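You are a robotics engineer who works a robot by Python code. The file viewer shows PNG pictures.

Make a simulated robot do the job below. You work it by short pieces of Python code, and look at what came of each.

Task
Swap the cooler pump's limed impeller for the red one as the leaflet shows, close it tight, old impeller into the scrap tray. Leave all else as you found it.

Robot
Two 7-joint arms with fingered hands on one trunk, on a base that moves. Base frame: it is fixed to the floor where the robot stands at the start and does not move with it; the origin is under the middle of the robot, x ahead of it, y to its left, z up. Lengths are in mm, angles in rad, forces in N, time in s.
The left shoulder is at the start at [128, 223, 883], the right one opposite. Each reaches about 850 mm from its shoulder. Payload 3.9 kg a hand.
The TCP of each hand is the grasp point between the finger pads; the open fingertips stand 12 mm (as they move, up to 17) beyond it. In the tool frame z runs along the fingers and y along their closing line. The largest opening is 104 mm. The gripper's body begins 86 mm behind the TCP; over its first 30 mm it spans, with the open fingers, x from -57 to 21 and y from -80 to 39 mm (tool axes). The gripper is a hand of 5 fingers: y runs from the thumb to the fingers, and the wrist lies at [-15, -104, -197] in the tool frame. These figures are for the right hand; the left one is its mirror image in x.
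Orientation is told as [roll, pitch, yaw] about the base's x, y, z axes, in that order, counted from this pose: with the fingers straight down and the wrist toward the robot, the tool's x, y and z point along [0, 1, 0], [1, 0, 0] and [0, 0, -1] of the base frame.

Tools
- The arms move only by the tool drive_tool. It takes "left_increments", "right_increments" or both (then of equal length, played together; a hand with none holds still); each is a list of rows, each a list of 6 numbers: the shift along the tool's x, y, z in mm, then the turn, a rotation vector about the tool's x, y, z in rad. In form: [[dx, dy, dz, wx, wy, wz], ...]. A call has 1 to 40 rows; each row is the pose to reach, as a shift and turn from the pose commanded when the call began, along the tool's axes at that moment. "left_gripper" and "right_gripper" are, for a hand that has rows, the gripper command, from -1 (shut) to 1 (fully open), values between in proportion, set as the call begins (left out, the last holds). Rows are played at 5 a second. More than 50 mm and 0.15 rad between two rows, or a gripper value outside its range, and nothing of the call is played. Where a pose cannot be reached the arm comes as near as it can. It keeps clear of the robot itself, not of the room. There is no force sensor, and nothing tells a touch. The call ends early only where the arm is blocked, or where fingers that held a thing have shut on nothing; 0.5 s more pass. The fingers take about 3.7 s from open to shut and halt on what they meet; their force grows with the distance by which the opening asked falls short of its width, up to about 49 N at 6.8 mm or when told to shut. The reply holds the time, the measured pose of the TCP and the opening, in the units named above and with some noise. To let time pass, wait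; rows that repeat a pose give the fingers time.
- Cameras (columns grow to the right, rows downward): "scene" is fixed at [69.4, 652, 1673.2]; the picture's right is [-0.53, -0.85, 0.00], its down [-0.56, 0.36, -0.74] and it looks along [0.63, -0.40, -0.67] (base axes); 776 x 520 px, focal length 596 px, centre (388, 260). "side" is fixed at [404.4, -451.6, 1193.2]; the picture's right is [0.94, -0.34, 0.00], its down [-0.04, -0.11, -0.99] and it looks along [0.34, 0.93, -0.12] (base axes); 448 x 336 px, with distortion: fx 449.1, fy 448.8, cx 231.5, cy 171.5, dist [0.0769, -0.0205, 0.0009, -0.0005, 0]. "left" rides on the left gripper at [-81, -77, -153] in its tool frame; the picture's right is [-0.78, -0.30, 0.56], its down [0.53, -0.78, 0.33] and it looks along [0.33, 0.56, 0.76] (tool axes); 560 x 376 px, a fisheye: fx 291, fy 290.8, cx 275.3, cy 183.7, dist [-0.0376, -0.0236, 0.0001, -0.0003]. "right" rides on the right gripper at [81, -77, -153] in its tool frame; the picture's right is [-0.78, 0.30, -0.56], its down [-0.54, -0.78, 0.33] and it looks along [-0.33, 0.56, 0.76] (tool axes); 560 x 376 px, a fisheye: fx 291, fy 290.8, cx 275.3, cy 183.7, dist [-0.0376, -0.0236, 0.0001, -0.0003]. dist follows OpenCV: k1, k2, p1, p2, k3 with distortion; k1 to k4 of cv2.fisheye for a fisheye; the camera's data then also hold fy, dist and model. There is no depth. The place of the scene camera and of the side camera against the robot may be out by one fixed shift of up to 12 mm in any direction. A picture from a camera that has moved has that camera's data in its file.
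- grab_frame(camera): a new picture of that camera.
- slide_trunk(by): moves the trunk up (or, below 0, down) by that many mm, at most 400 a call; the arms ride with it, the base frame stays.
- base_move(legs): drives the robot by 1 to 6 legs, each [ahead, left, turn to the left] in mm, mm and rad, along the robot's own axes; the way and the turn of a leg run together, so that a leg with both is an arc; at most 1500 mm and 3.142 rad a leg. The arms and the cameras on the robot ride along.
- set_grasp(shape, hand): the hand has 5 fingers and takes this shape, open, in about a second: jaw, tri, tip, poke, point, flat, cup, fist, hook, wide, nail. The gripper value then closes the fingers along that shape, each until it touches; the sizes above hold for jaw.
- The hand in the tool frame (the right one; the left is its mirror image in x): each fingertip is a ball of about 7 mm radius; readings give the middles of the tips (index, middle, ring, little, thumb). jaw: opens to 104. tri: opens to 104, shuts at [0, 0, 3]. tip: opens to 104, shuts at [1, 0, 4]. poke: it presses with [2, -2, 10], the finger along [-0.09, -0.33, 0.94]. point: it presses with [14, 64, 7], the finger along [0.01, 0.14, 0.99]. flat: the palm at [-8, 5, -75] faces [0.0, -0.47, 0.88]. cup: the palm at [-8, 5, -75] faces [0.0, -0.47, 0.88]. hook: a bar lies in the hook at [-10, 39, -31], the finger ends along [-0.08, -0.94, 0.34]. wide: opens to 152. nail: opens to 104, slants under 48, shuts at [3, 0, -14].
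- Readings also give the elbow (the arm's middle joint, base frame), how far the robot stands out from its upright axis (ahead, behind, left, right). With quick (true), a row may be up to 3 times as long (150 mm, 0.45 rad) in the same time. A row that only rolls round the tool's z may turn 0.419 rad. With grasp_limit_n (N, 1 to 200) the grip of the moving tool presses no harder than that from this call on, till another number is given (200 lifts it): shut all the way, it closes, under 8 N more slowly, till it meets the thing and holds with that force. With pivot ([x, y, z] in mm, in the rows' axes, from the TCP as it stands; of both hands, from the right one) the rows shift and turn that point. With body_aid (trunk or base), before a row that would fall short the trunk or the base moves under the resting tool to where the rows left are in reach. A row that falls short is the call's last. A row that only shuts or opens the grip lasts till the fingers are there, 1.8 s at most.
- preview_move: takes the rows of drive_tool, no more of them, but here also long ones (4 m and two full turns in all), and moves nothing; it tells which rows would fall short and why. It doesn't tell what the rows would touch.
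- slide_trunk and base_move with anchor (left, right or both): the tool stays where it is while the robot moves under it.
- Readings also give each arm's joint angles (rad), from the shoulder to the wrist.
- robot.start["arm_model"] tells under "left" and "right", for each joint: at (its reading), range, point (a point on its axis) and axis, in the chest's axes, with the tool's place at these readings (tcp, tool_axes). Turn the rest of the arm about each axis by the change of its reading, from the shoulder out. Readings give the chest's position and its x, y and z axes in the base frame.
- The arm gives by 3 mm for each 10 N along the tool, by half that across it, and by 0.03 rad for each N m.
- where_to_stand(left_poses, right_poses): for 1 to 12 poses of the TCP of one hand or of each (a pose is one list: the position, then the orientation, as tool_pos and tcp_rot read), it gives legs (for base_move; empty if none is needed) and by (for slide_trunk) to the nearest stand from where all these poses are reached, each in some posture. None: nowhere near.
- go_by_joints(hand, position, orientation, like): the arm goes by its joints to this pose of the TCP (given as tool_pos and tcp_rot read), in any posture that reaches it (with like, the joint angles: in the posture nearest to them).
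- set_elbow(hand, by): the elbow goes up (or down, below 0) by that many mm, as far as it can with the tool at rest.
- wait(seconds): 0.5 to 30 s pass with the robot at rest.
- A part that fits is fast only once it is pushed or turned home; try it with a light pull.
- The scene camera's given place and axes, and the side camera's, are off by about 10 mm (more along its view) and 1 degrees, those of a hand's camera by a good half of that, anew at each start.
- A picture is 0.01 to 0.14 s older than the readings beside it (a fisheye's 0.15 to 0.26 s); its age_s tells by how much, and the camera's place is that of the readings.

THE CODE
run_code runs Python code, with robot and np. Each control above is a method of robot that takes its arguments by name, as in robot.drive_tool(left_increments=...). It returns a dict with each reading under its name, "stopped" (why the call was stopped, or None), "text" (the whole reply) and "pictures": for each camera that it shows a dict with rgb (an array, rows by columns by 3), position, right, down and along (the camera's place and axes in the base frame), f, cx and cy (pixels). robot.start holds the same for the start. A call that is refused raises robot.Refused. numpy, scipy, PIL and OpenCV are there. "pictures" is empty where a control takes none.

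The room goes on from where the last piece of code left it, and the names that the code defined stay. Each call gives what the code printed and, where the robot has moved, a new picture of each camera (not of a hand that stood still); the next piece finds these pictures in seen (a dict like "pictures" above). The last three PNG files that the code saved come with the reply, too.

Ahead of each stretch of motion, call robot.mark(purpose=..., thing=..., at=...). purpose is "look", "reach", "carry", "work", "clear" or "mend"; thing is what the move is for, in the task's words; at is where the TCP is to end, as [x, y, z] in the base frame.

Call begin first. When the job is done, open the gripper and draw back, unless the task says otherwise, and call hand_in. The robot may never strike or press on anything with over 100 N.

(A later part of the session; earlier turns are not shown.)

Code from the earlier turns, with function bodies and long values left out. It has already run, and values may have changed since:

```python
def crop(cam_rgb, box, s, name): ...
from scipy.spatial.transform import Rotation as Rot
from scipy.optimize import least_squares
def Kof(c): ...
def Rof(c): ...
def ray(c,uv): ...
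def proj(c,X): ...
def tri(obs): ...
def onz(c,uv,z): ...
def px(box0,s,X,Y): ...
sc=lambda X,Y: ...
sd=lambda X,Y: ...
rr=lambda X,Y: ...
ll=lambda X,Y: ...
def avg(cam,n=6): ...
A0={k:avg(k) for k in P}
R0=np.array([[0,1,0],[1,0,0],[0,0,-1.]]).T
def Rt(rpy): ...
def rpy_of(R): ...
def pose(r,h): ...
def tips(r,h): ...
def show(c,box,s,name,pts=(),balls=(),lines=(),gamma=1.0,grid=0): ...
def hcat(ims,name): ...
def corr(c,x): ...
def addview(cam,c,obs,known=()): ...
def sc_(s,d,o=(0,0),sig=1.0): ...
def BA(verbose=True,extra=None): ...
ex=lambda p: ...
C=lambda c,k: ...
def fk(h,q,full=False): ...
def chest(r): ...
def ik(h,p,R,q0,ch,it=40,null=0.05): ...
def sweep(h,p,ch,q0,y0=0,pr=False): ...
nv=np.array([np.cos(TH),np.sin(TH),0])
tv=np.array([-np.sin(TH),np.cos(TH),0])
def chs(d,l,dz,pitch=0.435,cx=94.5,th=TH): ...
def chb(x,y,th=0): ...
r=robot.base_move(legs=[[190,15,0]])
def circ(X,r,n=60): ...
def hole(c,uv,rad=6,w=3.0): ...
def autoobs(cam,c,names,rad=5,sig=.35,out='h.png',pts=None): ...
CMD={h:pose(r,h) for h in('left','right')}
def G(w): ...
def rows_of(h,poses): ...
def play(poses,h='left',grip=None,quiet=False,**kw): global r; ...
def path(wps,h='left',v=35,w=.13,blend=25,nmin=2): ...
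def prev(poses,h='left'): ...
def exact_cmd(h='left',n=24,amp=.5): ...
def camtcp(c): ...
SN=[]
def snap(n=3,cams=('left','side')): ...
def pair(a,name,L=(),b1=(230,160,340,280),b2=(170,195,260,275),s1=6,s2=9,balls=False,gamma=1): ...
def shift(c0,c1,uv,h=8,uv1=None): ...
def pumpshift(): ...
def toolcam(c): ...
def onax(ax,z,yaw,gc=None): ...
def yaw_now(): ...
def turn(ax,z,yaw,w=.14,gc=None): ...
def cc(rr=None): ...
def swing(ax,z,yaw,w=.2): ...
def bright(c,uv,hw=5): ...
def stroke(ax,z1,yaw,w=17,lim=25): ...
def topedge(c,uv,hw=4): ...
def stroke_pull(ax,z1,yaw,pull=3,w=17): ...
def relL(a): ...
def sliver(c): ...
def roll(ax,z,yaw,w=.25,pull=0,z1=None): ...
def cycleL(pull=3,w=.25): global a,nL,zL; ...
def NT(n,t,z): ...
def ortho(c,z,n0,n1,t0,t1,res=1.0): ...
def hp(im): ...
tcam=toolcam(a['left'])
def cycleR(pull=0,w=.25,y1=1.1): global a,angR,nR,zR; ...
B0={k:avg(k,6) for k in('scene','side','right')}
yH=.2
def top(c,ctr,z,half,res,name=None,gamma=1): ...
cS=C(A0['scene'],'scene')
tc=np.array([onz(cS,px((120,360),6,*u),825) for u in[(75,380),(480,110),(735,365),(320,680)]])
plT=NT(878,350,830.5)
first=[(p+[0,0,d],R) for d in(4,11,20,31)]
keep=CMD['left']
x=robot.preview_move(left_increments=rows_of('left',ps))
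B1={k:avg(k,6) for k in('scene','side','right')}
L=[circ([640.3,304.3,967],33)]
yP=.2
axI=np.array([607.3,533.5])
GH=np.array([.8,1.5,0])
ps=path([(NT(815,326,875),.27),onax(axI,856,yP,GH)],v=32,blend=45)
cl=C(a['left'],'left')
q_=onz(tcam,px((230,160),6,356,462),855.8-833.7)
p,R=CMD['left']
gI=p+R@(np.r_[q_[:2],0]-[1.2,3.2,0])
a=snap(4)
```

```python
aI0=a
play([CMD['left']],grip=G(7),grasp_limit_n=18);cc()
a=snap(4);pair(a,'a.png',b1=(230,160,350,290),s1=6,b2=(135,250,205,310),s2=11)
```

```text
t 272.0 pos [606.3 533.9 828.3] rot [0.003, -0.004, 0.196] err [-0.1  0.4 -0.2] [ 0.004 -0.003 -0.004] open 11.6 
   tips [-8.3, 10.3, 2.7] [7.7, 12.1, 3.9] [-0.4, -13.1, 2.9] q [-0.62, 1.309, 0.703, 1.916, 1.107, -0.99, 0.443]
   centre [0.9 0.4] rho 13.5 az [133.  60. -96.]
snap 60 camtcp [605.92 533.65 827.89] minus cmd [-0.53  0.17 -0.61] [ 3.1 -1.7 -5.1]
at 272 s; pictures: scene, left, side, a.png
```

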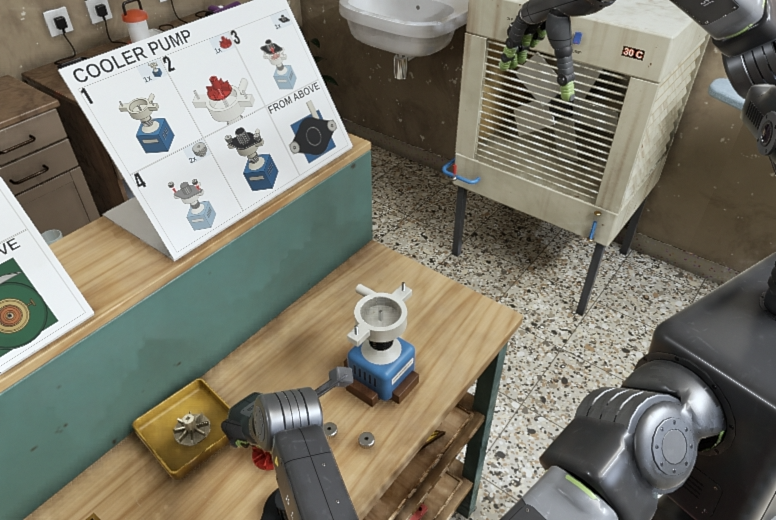

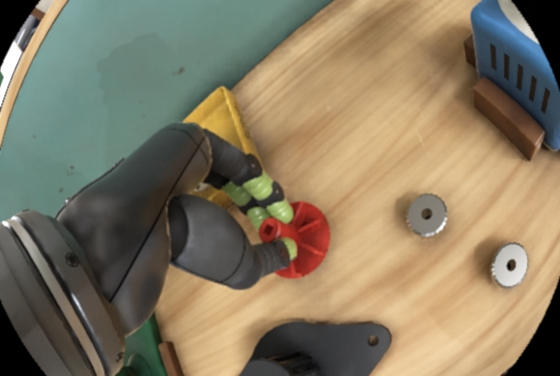

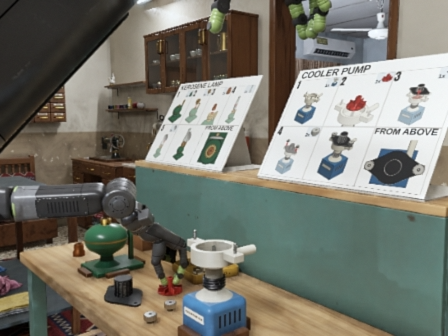

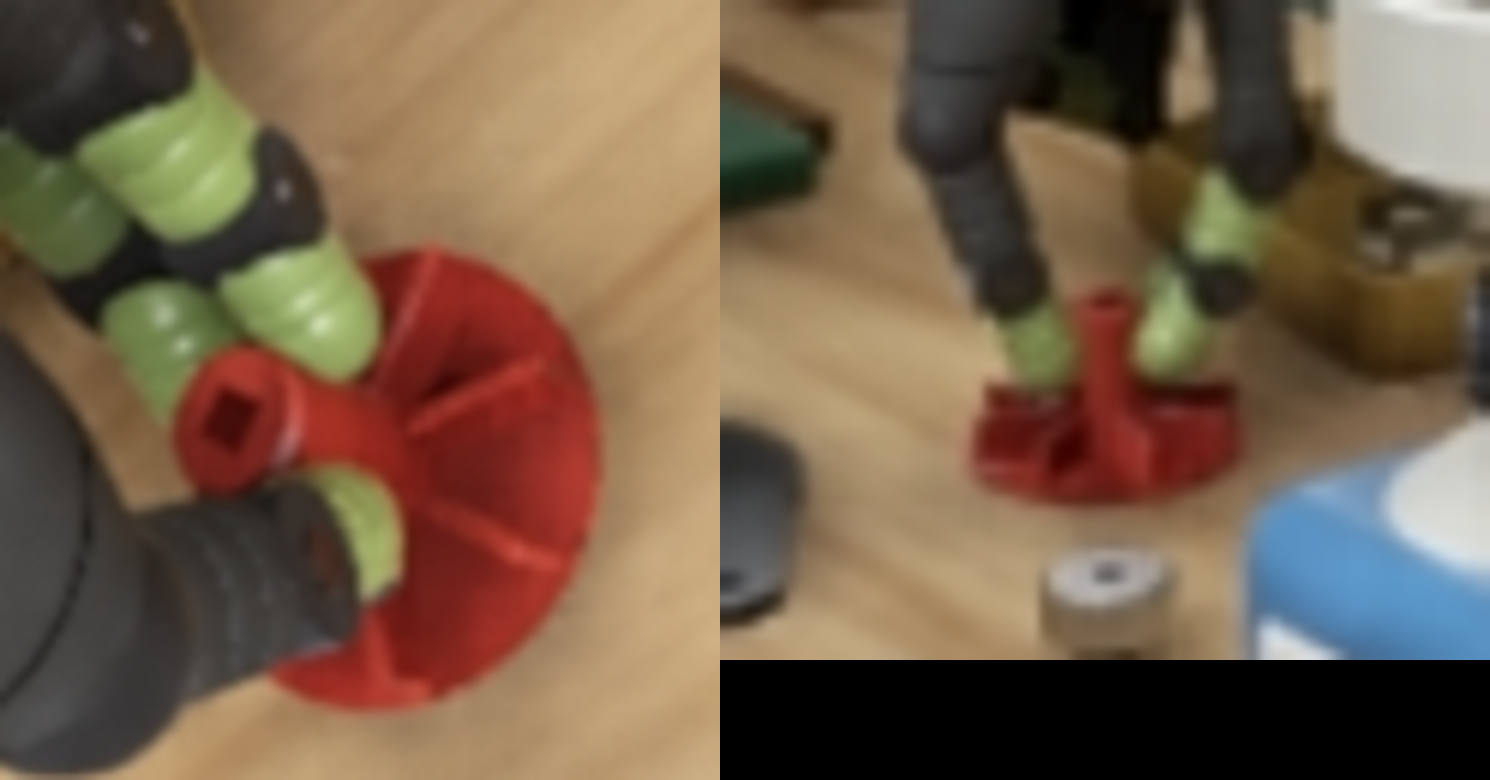

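```python
def redness(c):
    f=c['rgb'].astype(np.float32)+3;return f[...,1]/f[...,0]
def rim_pts(c,cam,ctr,R,rad,angs,thr=None,span=5):
    from scipy.ndimage import map_coordinates
    g=c['rgb'].astype(np.float32)[...,1];out=[]
    for t in np.radians(angs):
        d=R@[np.cos(t),np.sin(t),0];rs=np.linspace(rad-span,rad+span,81);U=proj(cam,ctr+np.outer(rs,d))
        v=map_coordinates(g,[U[:,1],U[:,0]],order=3);dv=np.gradient(v);k=dv.argmax()
        lo,hi=max(0,k-12),min(81,k+13);w=np.clip(dv[lo:hi],0,None)**2;out.append((U[lo:hi]*w[:,None]).sum(0)/w.sum())
    return np.array(out)
hcat([show(SN[59]['left'],(248,194,336,284),9,None,gamma=.8),show(SN[60]['left'],(248,194,336,284),9,None,gamma=.8)],'a.png')
```

```text
at 272 s; pictures: a.png
```

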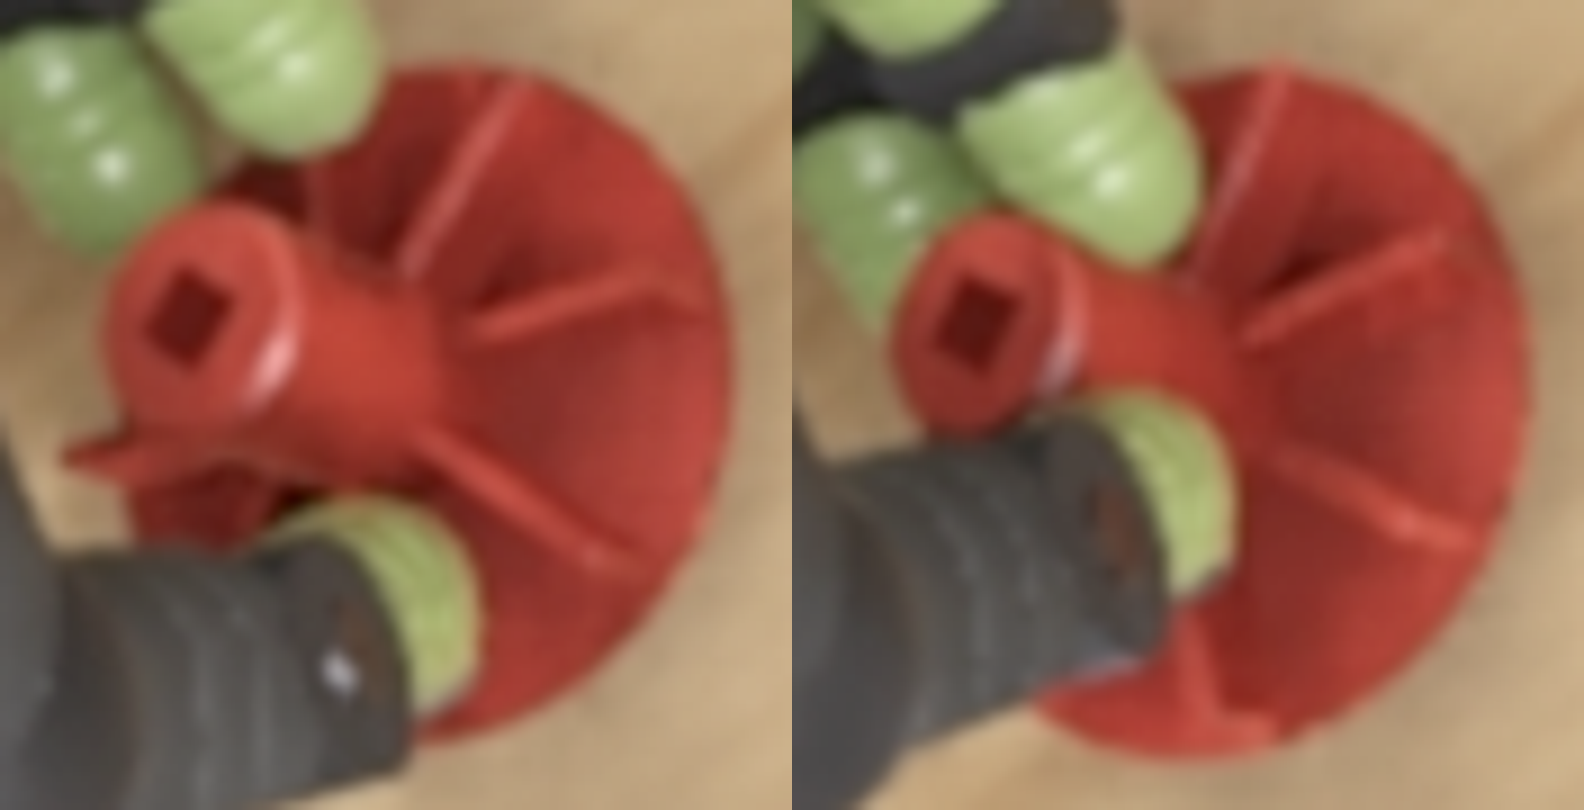

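```python
wcam=dict(tcam);wcam['position']=R0@tcam['position'];wcam['right'],wcam['down'],wcam['along']=(R0@Rof(tcam)).T
def local_hit(cam,uv,pos,R,z):
    o,d=ray(cam,uv);o=R.T@(o-pos);d=R.T@d;return o+d*(z-o[2])/d[2]
def RI(x): return Rot.from_rotvec([x[3],x[4],0]).as_matrix()@Rot.from_euler('z',x[5]).as_matrix()
def imp_res(x,dims,hub,vanes,rim):
    H,Rd,Hv=dims;R=RI(x);e=list(local_hit(wcam,hub,x[:3],R,H)[:2]/.15)
    for u in vanes:
        q=local_hit(wcam,u,x[:3],R,Hv);an=(np.arctan2(q[1],q[0])+np.pi/8)%(np.pi/4)-np.pi/8;e.append(np.hypot(*q[:2])*np.sin(an)/.25)
    for u in rim: e.append((np.hypot(*local_hit(wcam,u,x[:3],R,0.5)[:2])-Rd)/.15)
    return np.array(e)
f9=lambda X,Y,o=0:px((248,194),9,X-o,Y)
rim0=rim_pts(SN[59]['left'],wcam,np.array([2.8,.8,-28.5]),np.eye(3),28,np.arange(-175,-55,8))
v0=[f9(*u) for u in[(408,268),(515,88),(482,333),(640,278),(432,440),(590,552),(75,456)]]
s=least_squares(lambda y:imp_res(np.r_[y[:3],0,0,y[3]],(33.7,y[4],y[5]),f9(189,318),v0,rim0).tolist()+[(y[2]+28.5)/.5],[2.8,.8,-28.5,.55,28,14]);print(s.x,s.fun.round(1))
DIM=(33.7,s.x[4],s.x[5])
def fit_imp(c,hub,vanes,x0,zprior=(-27.7,.8)):
    rim=rim_pts(c,wcam,x0[:3],Rot.from_rotvec([x0[3],x0[4],0]).as_matrix(),28,np.arange(-200,-55,8))
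    s=least_squares(lambda x:np.r_[imp_res(x,DIM,hub,vanes,rim),(x[2]-zprior[0])/zprior[1]],x0,loss='soft_l1',f_scale=2)
    print('pos',s.x[:3],'tilt deg',np.degrees(s.x[3:5]),'yaw',s.x[5],'sd',np.sqrt(np.diag(np.linalg.inv(s.jac.T@s.jac))),s.fun.round(1));return s.x
xI=fit_imp(SN[60]['left'],f9(976,322,792),[f9(*u,792) for u in[(1200,262),(1277,75),(1252,335),(1440,238),(1290,455),(1408,521),(1185,625),(1208,715)]],np.array([2.8,.8,-28,0,0,.68]))
```

```text
[  3.236   1.406 -28.882   0.56   28.267  12.669] [-1.9  1.  -0.2  0.  -0.5  0.8 -0.5 -0.8  0.5  0.4  0.  -0.4 -0.8  0.5 -0.7 -0.7 -0.8 -0.9 -0.7  0.7  0.6  1.2  0.3  1.2 -0.8]
pos [  1.759   0.573 -27.252] tilt deg [-0.937  0.559] yaw 0.674639526579429 sd [0.187 0.141 0.681 0.011 0.01  0.005] [-1.5 -0.1 -2.6  1.2 -2.   0.9  1.9  0.4 -1.8 -1.   2.4  1.7 -0.9 -0.6 -0.5  0.5 -0.8  0.5  0.2 -1.9  0.5 -0.6 -1.   0.4 -0.5  0.5  1.   0.3  1.   0.6]
at 272 s; pictures: none, as the robot has not moved
```

```python
yI=.345-xI[5];axS=np.array([641.3,305.0])
def hold_at(x,ax,zb,yaw):
    Rz=Rot.from_euler('z',yaw).as_matrix();return np.r_[ax,zb]-Rz@x[:3],Rt([0,0,yaw])
hov=hold_at(xI,axS,974,yI)
robot.mark(purpose='carry',thing='red impeller',at=[float(hov[0][0]),float(hov[0][1]),973.])
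p,R=CMD['left']
ps=path([(p+[0,0,50],yP-.05),(NT(720,205,1035),-.2),(hov[0]+[0,0,36]+8*tv,yI),hov],v=33,blend=45)
print(np.array([[p@nv,p@tv,p[2]] for p,_ in ps]).round())
play(ps);cc()
a=snap(6,('left','side','right','scene'))
hcat([show(a['left'],(248,194,336,284),9,None,gamma=.8),show(a['side'],(182,210,250,270),12,None)],'a.png')
hcat([show(a['left'],(230,160,380,310),6,None),show(a['right'],(15,155,100,225),8,None)],'b.png')
```

```text
[[ 750.  300.  839.]
 [ 750.  300.  858.]
 [ 748.  293.  884.]
 [ 743.  279.  914.]
 [ 738.  263.  940.]
 [ 733.  247.  965.]
 [ 728.  232.  991.]
 [ 724.  215. 1014.]
 [ 719.  193. 1029.]
 [ 715.  167. 1036.]
 [ 711.  137. 1036.]
 [ 707.  102. 1035.]
 [ 705.   81. 1026.]
 [ 705.   76. 1012.]
 [ 705.   74. 1001.]]
t 275.5 pos [638.8 304.9 999.7] rot [0.001, -0.003, -0.328] err [-0.7 -0.1 -1.6] [-0.    -0.003  0.002] open 10.7 
   tips [-9.3, 9.7, 3.4] [8.6, 11.6, 3.7] [0.5, -13.6, 3.0] q [-0.581, 1.862, 0.96, 2.114, 1.581, -1.075, 0.51]
   centre [0.8 0.2] rho 13.8 az [137.  55. -91.]
snap 61 camtcp [639.62 304.82 999.58] minus cmd [ 0.17 -0.21 -1.67] [ 1.2 -2.3  0.3]
at 276 s; pictures: scene, left, side, a.png, b.png
```

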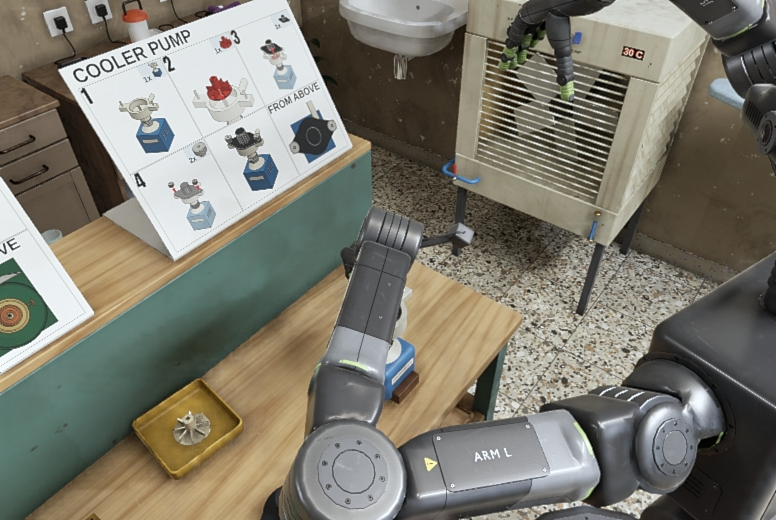

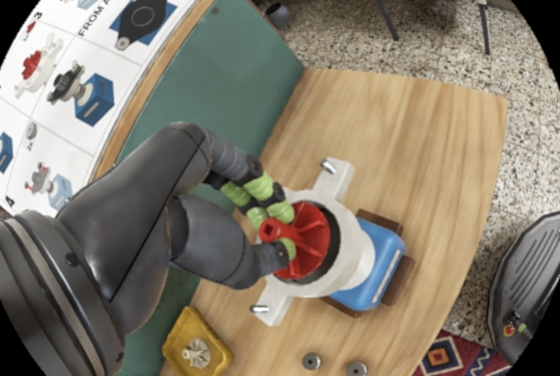

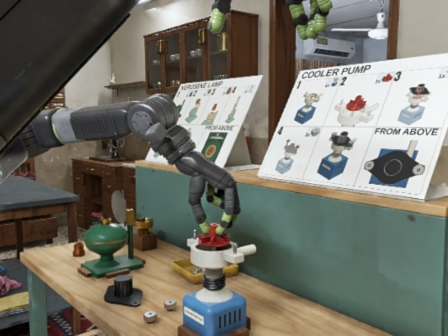

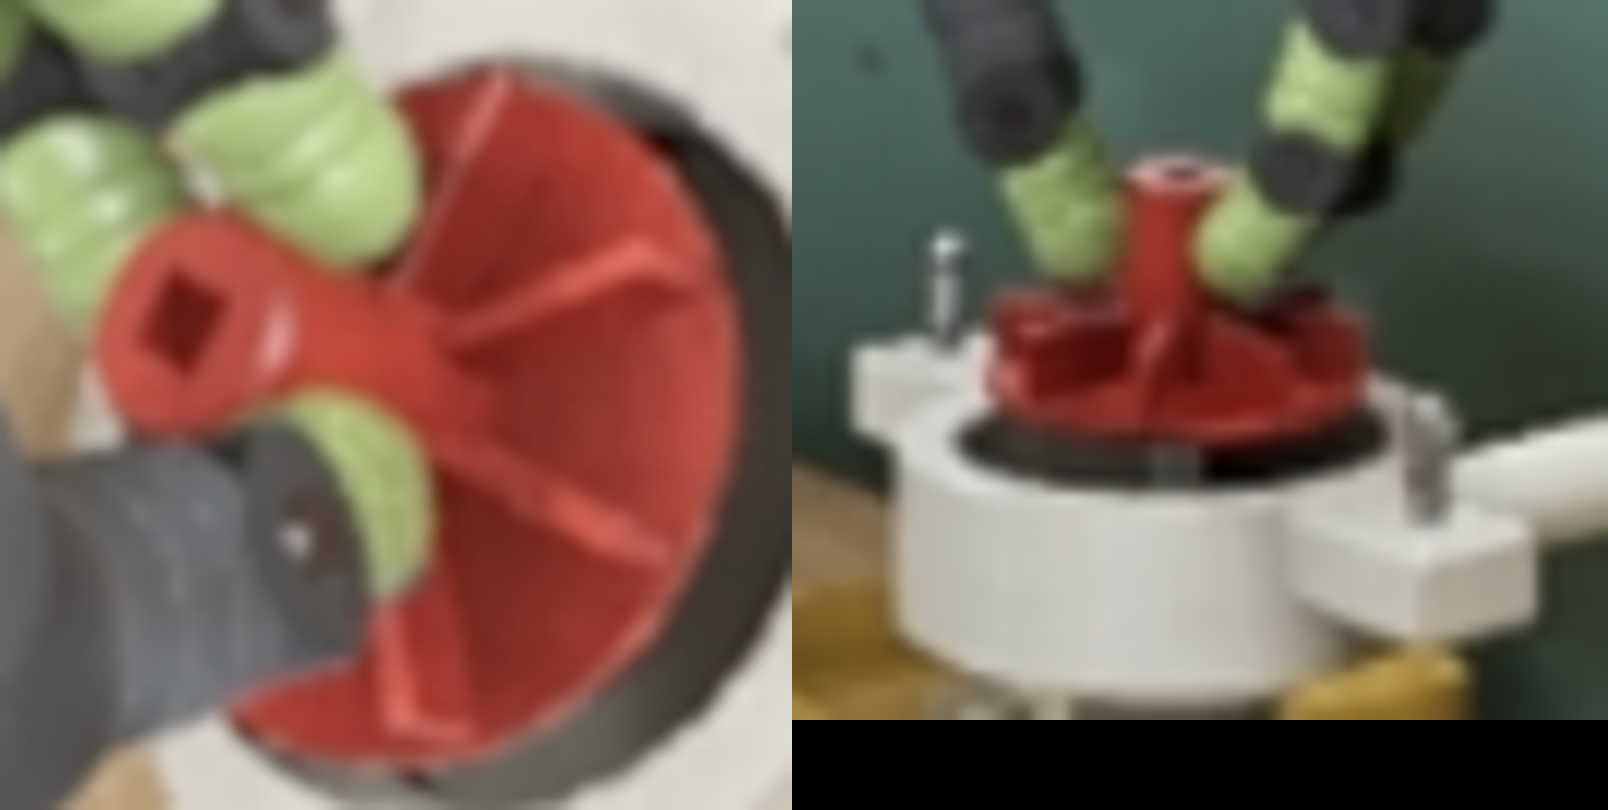

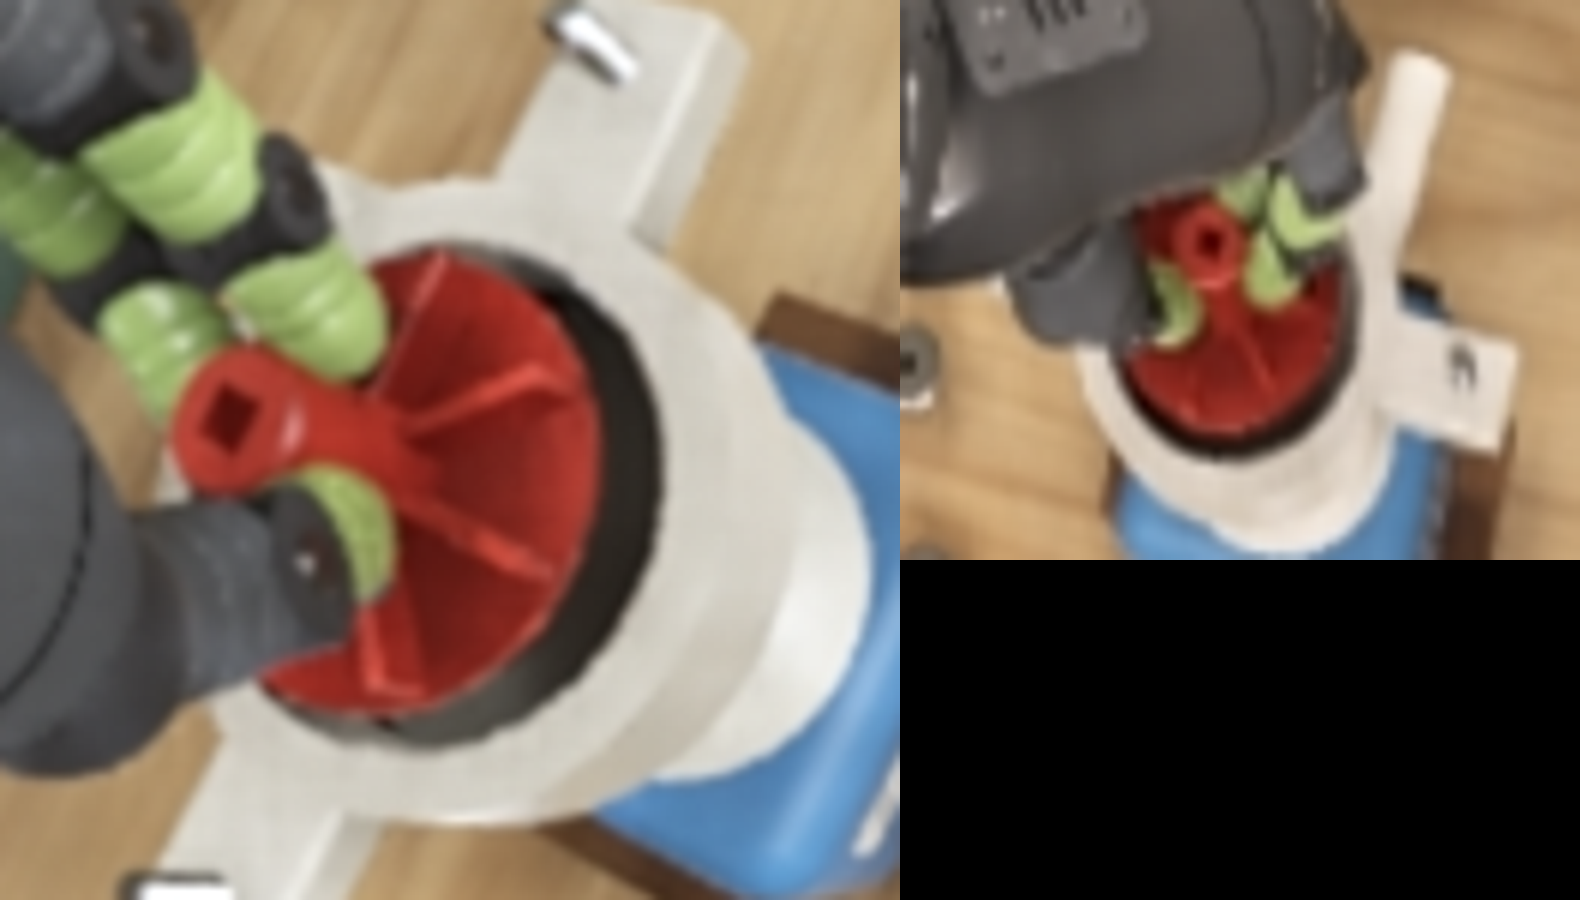

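```python
from scipy.ndimage import map_coordinates
def edge_pts(img,cam,ctr,R,rad,angs,span=3):
    out=[]
    for t in np.radians(angs):
        d=R@[np.cos(t),np.sin(t),0];rs=np.linspace(rad-span,rad+span,61);U=proj(cam,ctr+np.outer(rs,d))
        v=map_coordinates(img,[U[:,1],U[:,0]],order=3);dv=np.gradient(v);k=dv.argmax()
        lo,hi=max(0,k-14),min(61,k+15);w=np.clip(dv[lo:hi],0,None)**2;out.append((U[lo:hi]*w[:,None]).sum(0)/w.sum())
    return np.array(out)
def circfit(cam,U,z,rad=None):
    Q=np.array([onz(cam,u,z)[:2] for u in U])
    s=least_squares(lambda y:np.linalg.norm(Q-y[:2],axis=1)-(rad or y[2]),np.r_[Q.mean(0),30],loss='soft_l1',f_scale=.3)
    return s.x.round(2),round(float(np.std(s.fun)),2)
f=a['left']['rgb'].astype(np.float32);notred=f[...,1]-f[...,0];gr=f[...,1]
Ud=edge_pts(notred,wcam,xI[:3],np.eye(3),28.2,np.arange(-205,-55,6))
Ur=edge_pts(gr,wcam,np.r_[xI[:2],-32.5],np.eye(3),32,np.arange(-205,-55,6))
print('disc',circfit(wcam,Ud,-26.75),circfit(wcam,Ud,-26.75,28.27))
for z in(-31,-32,-33,-34): print('rim',z,circfit(wcam,Ur,z),circfit(wcam,Ur,z,32))
cs=C(a['side'],'side');cr=C(a['right'],'right')
g=a['right']['rgb'].astype(np.float32)
Ur2=edge_pts(g[...,1],cr,np.array([640,304.5,967]),np.eye(3),32,np.arange(150,330,8),4);Ud2=edge_pts(g[...,1]-g[...,0],cr,np.array([640,304.5,973]),np.eye(3),28,np.arange(150,330,8),4)
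print('right cam rim',circfit(cr,Ur2,967),'disc',circfit(cr,Ud2,972.5))
g=B1['side']['rgb'].astype(np.float32)[...,1];Us=edge_pts(g,cs,np.array([640,304.5,966.5]),np.eye(3),32,np.arange(0,360,10),6);rc=circfit(cs,Us,967);print('side rim',rc)
hubu=px((182,210),12,1180-792,172)
for z in(1004,1005,1006): print('side hub',onz(cs,hubu,z),'right hub',onz(cr,px((15,155),8,1209-900,241),z))
cw=dict(wcam);Rz=Rot.from_euler('z',yI).as_matrix();cw['position']=Rz@wcam['position']+[639.45,305,999.7];cw['right'],cw['down'],cw['along']=(Rz@Rof(wcam)).T;cw['rgb']=a['left']['rgb']
hcat([top(cw,axS,967,80,.2),top(cw,axS,985,36,.1)],'a.png')
```

```text
disc (array([ 2.22,  1.93, 29.19]), 0.14) (array([ 1.44,  1.1 , 30.  ]), 0.28)
rim -31 (array([-0.31, -0.84, 31.95]), 0.19) (array([-0.27, -0.8 , 30.  ]), 0.19)
rim -32 (array([ 0.13, -0.41, 32.13]), 0.19) (array([ 0.03, -0.51, 30.  ]), 0.19)
rim -33 (array([ 0.57,  0.03, 32.3 ]), 0.2) (array([ 0.32, -0.23, 30.  ]), 0.21)
rim -34 (array([ 1.01,  0.46, 32.47]), 0.2) (array([ 0.62,  0.05, 30.  ]), 0.23)
right cam rim (array([641.93, 304.1 ,  32.65]), 0.17) disc (array([641.79, 305.13,  28.47]), 0.26)
side rim (array([638.3 , 299.92,  31.6 ]), 1.08)
side hub [ 642.979  310.591 1004.   ] right hub [ 644.129  305.683 1004.   ]
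side hub [ 641.728  306.576 1005.   ] right hub [ 643.938  305.339 1005.   ]
side hub [ 640.478  302.561 1006.   ] right hub [ 643.748  304.995 1006.   ]
at 276 s; pictures: a.png
```

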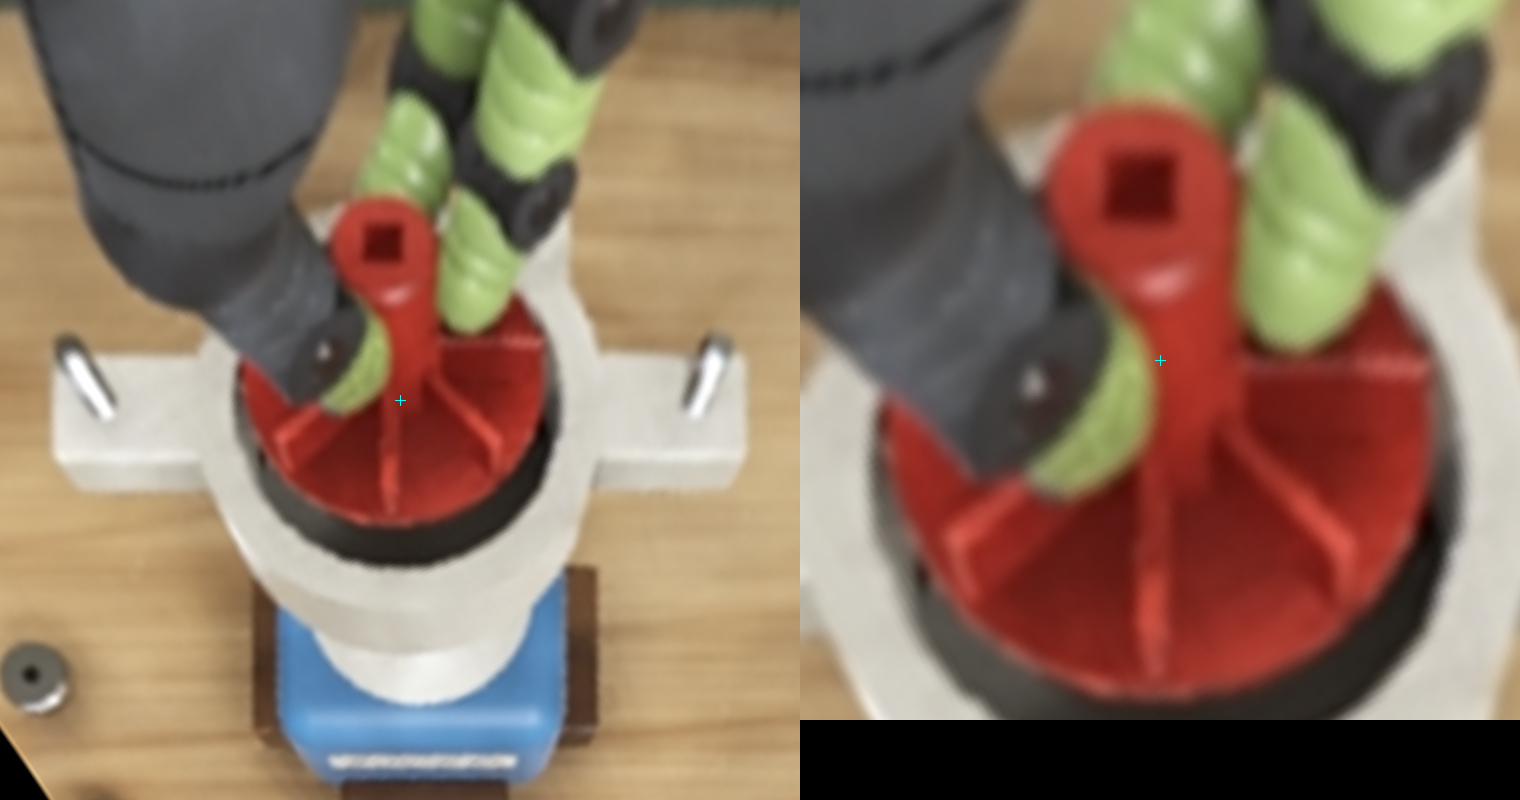

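```python
robot.mark(purpose='work',thing='red impeller',at=[639,304,973])
p,R=CMD['left'];dxy=-.9*nv-.6*tv
play([(p+dxy+[0,0,-d],R) for d in(2,4.5,6.5,8.5)]);cc()
def impcheck():
    global a
    a=snap(5,('left','side','right'))
    zt=(camtcp(a['left'])[0][2]+r['left_tool_pos'][2])/2
    f=a['left']['rgb'].astype(np.float32)
    print('hub in hand shift',shift(SN[61]['left'],a['left'],(268,229),6),'side hub shift',shift(SN[61]['side'],a['side'],(214,224),4,(214,224+(999.7-zt)/1.76)),'pump',shift(SN[61]['side'],a['side'],(238,257),5))
    hcat([show(a['left'],(240,185,350,295),7,None,gamma=.8),show(a['side'],(182,210,250,270),12,None)],'a.png')
impcheck()
```

```text
t 276.6 pos [639.6 303.1 993.6] rot [0.001, -0.003, -0.328] err [ 0.8 -1.1  0.8] [-0.    -0.003  0.002] open 10.7 
   tips [-9.3, 9.7, 3.4] [8.6, 11.6, 3.7] [0.5, -13.6, 3.0] q [-0.59, 1.857, 0.949, 2.126, 1.564, -1.061, 0.52]
   centre [0.8 0.2] rho 13.8 az [137.  55. -91.]
snap 62 camtcp [639.65 302.4  992.2 ] minus cmd [ 0.84 -1.76 -0.55] [-0.7 -3.4  1. ]
hub in hand shift [-0.1  0.   1. ] side hub shift [-0.4   3.8   0.96] pump [-0.1   0.    0.99]
at 277 s; pictures: scene, left, side, a.png
```

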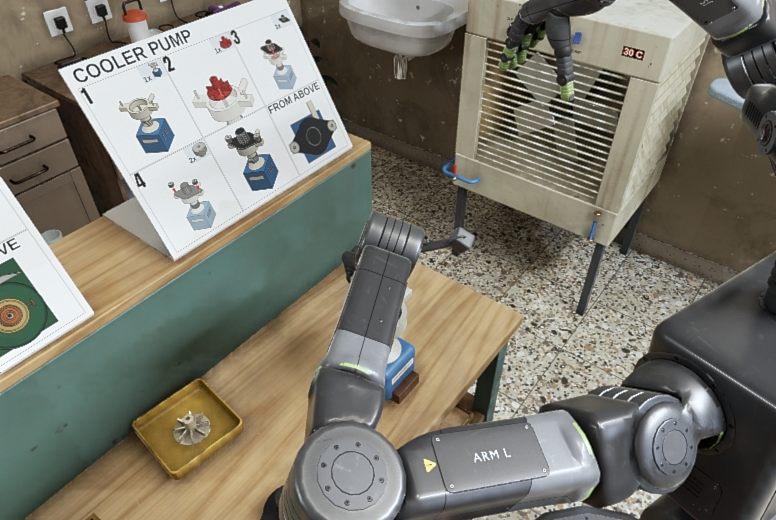

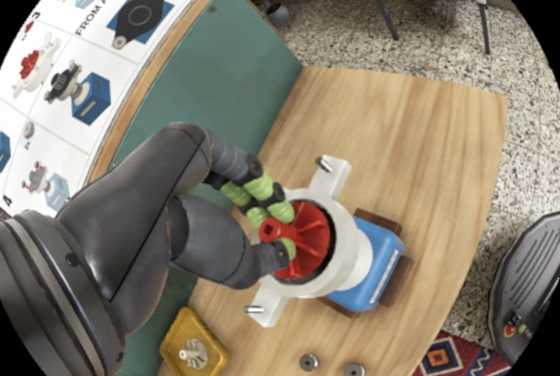

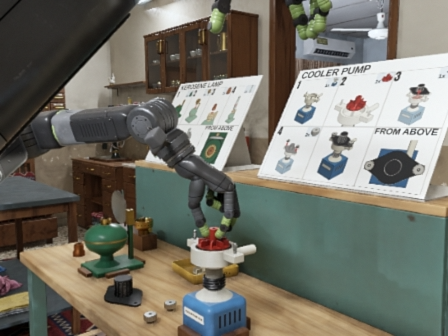

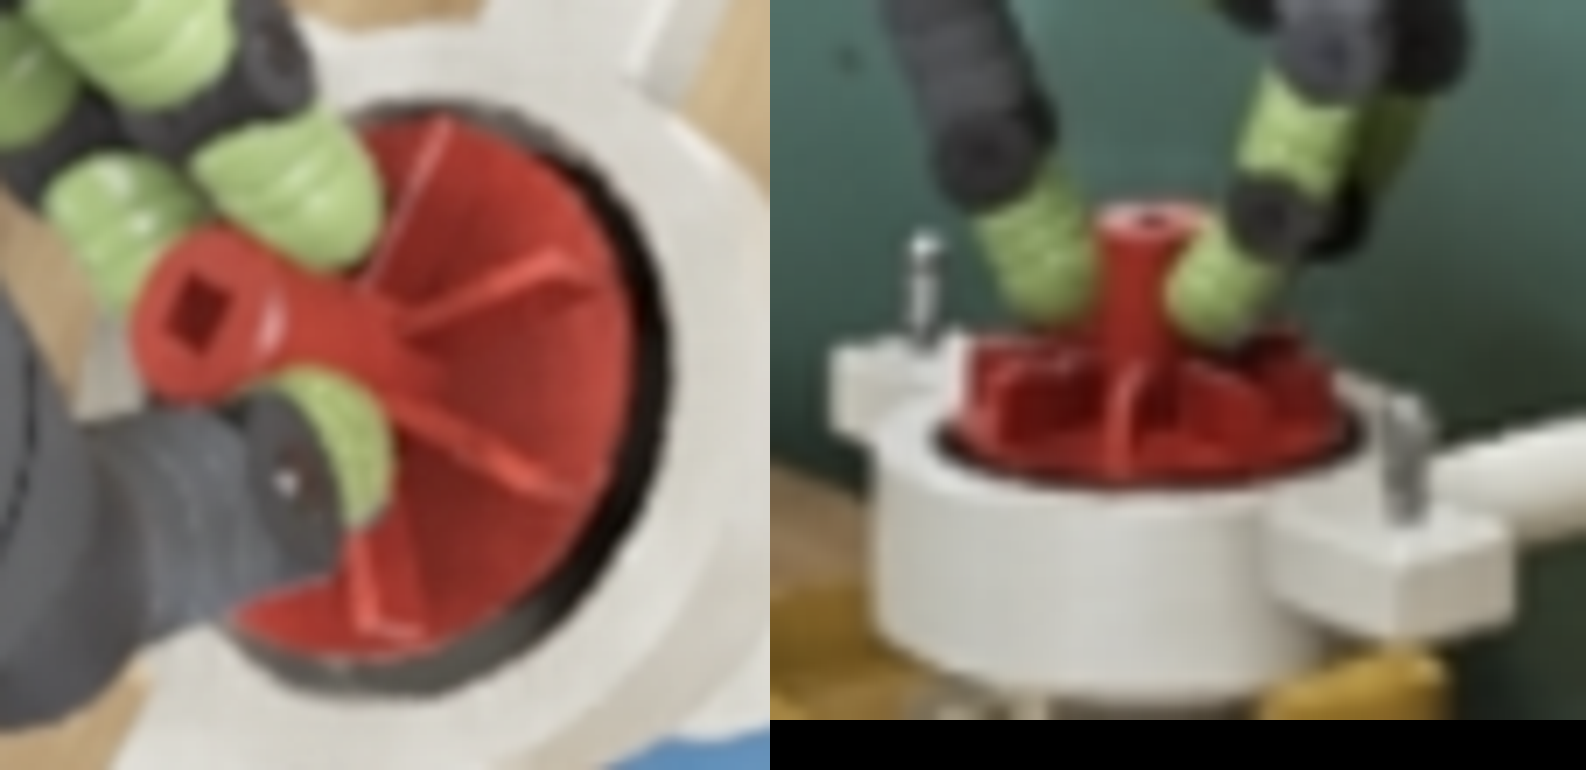

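```python
f=a['left']['rgb'].astype(np.float32);notred=f[...,1]-f[...,0];gr=f[...,1]
Ud=edge_pts(notred,wcam,xI[:3],np.eye(3),28.2,np.arange(-205,-55,6));Ur=edge_pts(gr,wcam,np.r_[xI[:2],-26],np.eye(3),32,np.arange(-205,-55,6))
d_=circfit(wcam,Ud,-26.75);r_=circfit(wcam,Ur,-25.6);print(d_,circfit(wcam,Ud,-26.75,28.27),r_)
p,R=CMD['left']
play([(p+[0,0,-d],R) for d in(2,4,6)]);cc()
impcheck()
```

```text
(array([ 2.26,  1.78, 29.13]), 0.15) (array([ 1.58,  0.97, 30.  ]), 0.28) (array([-0.02,  0.61, 32.3 ]), 0.15)
t 278.0 pos [638.8 304.8 985.8] rot [0.001, -0.003, -0.328] err [-0.   0.6 -1. ] [-0.    -0.003  0.002] open 11.3 
   tips [-9.6, 10.4, 3.0] [10.3, 11.8, 2.5] [0.5, -13.6, 3.0] q [-0.597, 1.852, 0.939, 2.133, 1.546, -1.049, 0.525]
   centre [1.1 0.8] rho 14.4 az [138.  50. -92.]
snap 63 camtcp [640.1  302.53 987.19] minus cmd [ 1.3  -1.63  0.44] [-1.1 -5.4 -0.2]
hub in hand shift [-0.1   0.    0.99] side hub shift [-0.4   7.1   0.94] pump [0.   0.   0.99]
at 278 s; pictures: scene, left, side, a.png
```

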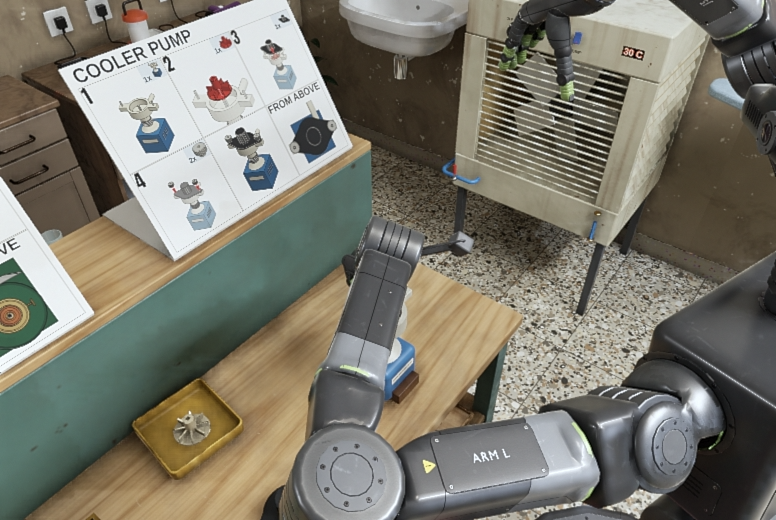

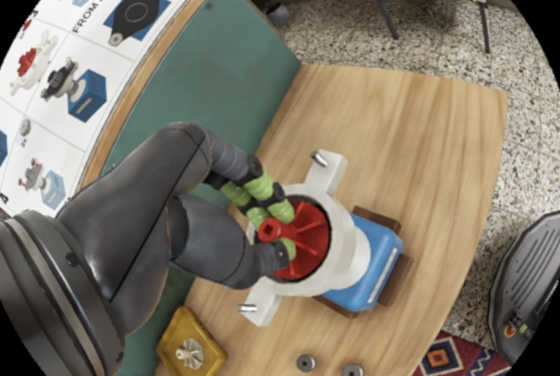

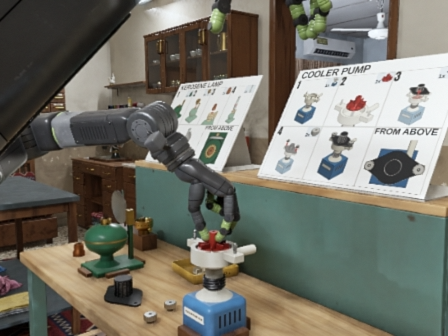

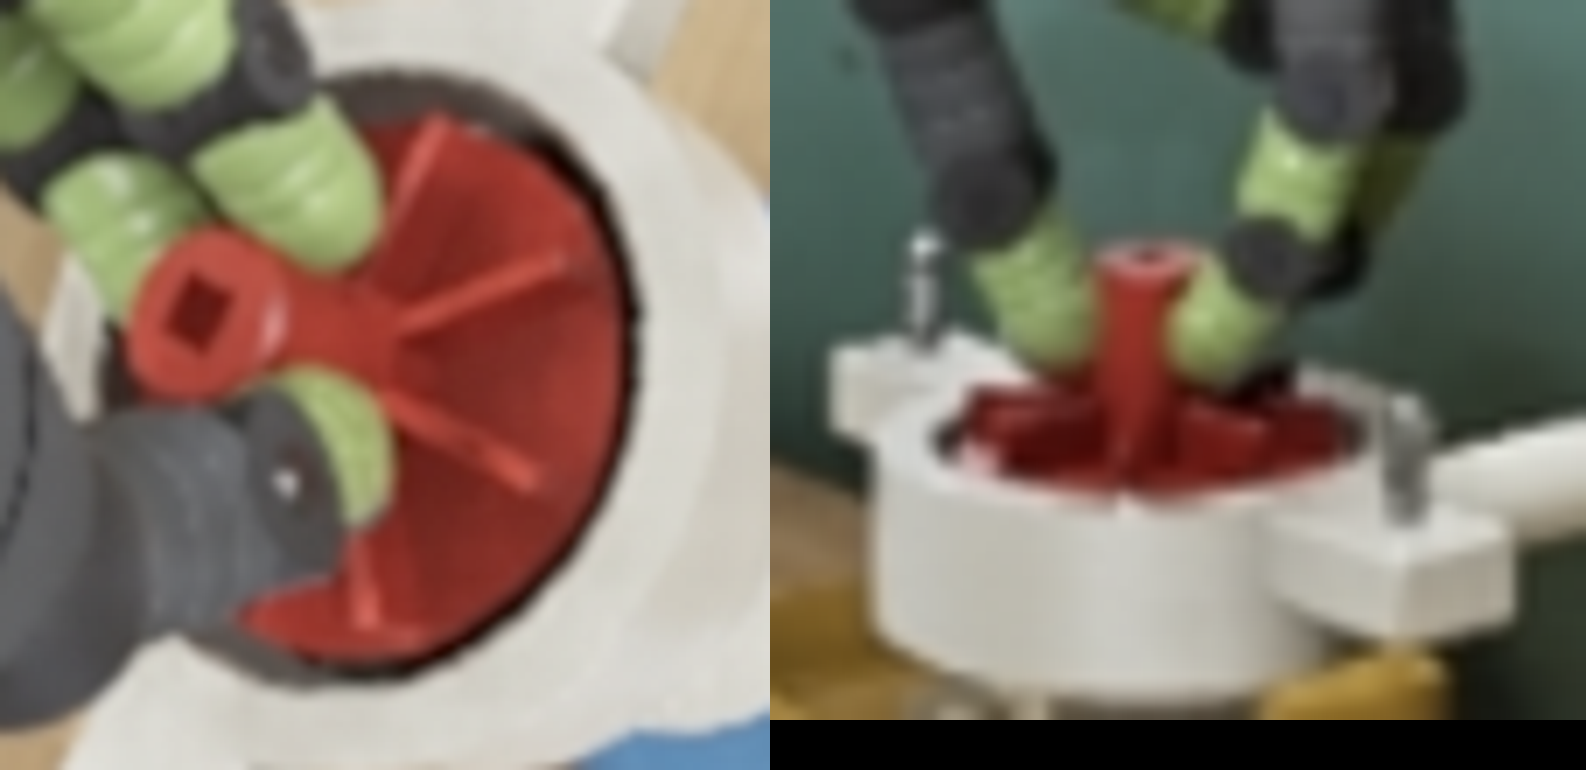

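```python
p,R=CMD['left']
play([(p+[0,0,-d],R) for d in(3,7,10.5,13,15,16)]);cc()
impcheck()
hcat([show(B0['side'],(195,228,235,258),18,None),show(a['side'],(195,228,235,258),18,None)],'b.png')
```

```text
t 279.6 pos [638.6 304.4 972.6] rot [0.001, -0.007, -0.328] err [-0.2  0.2  1.8] [-0.001 -0.007  0.002] open 10.4 
   tips [-8.9, 9.2, 3.6] [9.4, 11.9, 2.9] [-0.4, -13.2, 2.0] q [-0.616, 1.843, 0.916, 2.15, 1.504, -1.018, 0.545]
   centre [1.7 0.4] rho 13.8 az [141.  56. -99.]
snap 64 camtcp [638.08 303.21 972.18] minus cmd [-0.73 -0.95  1.43] [-1.  -5.4  0.5]
hub in hand shift [-1.    0.6   0.99] side hub shift [-0.8  14.4   0.83] pump [0.   0.   0.98]
at 280 s; pictures: scene, left, side, a.png, b.png
```

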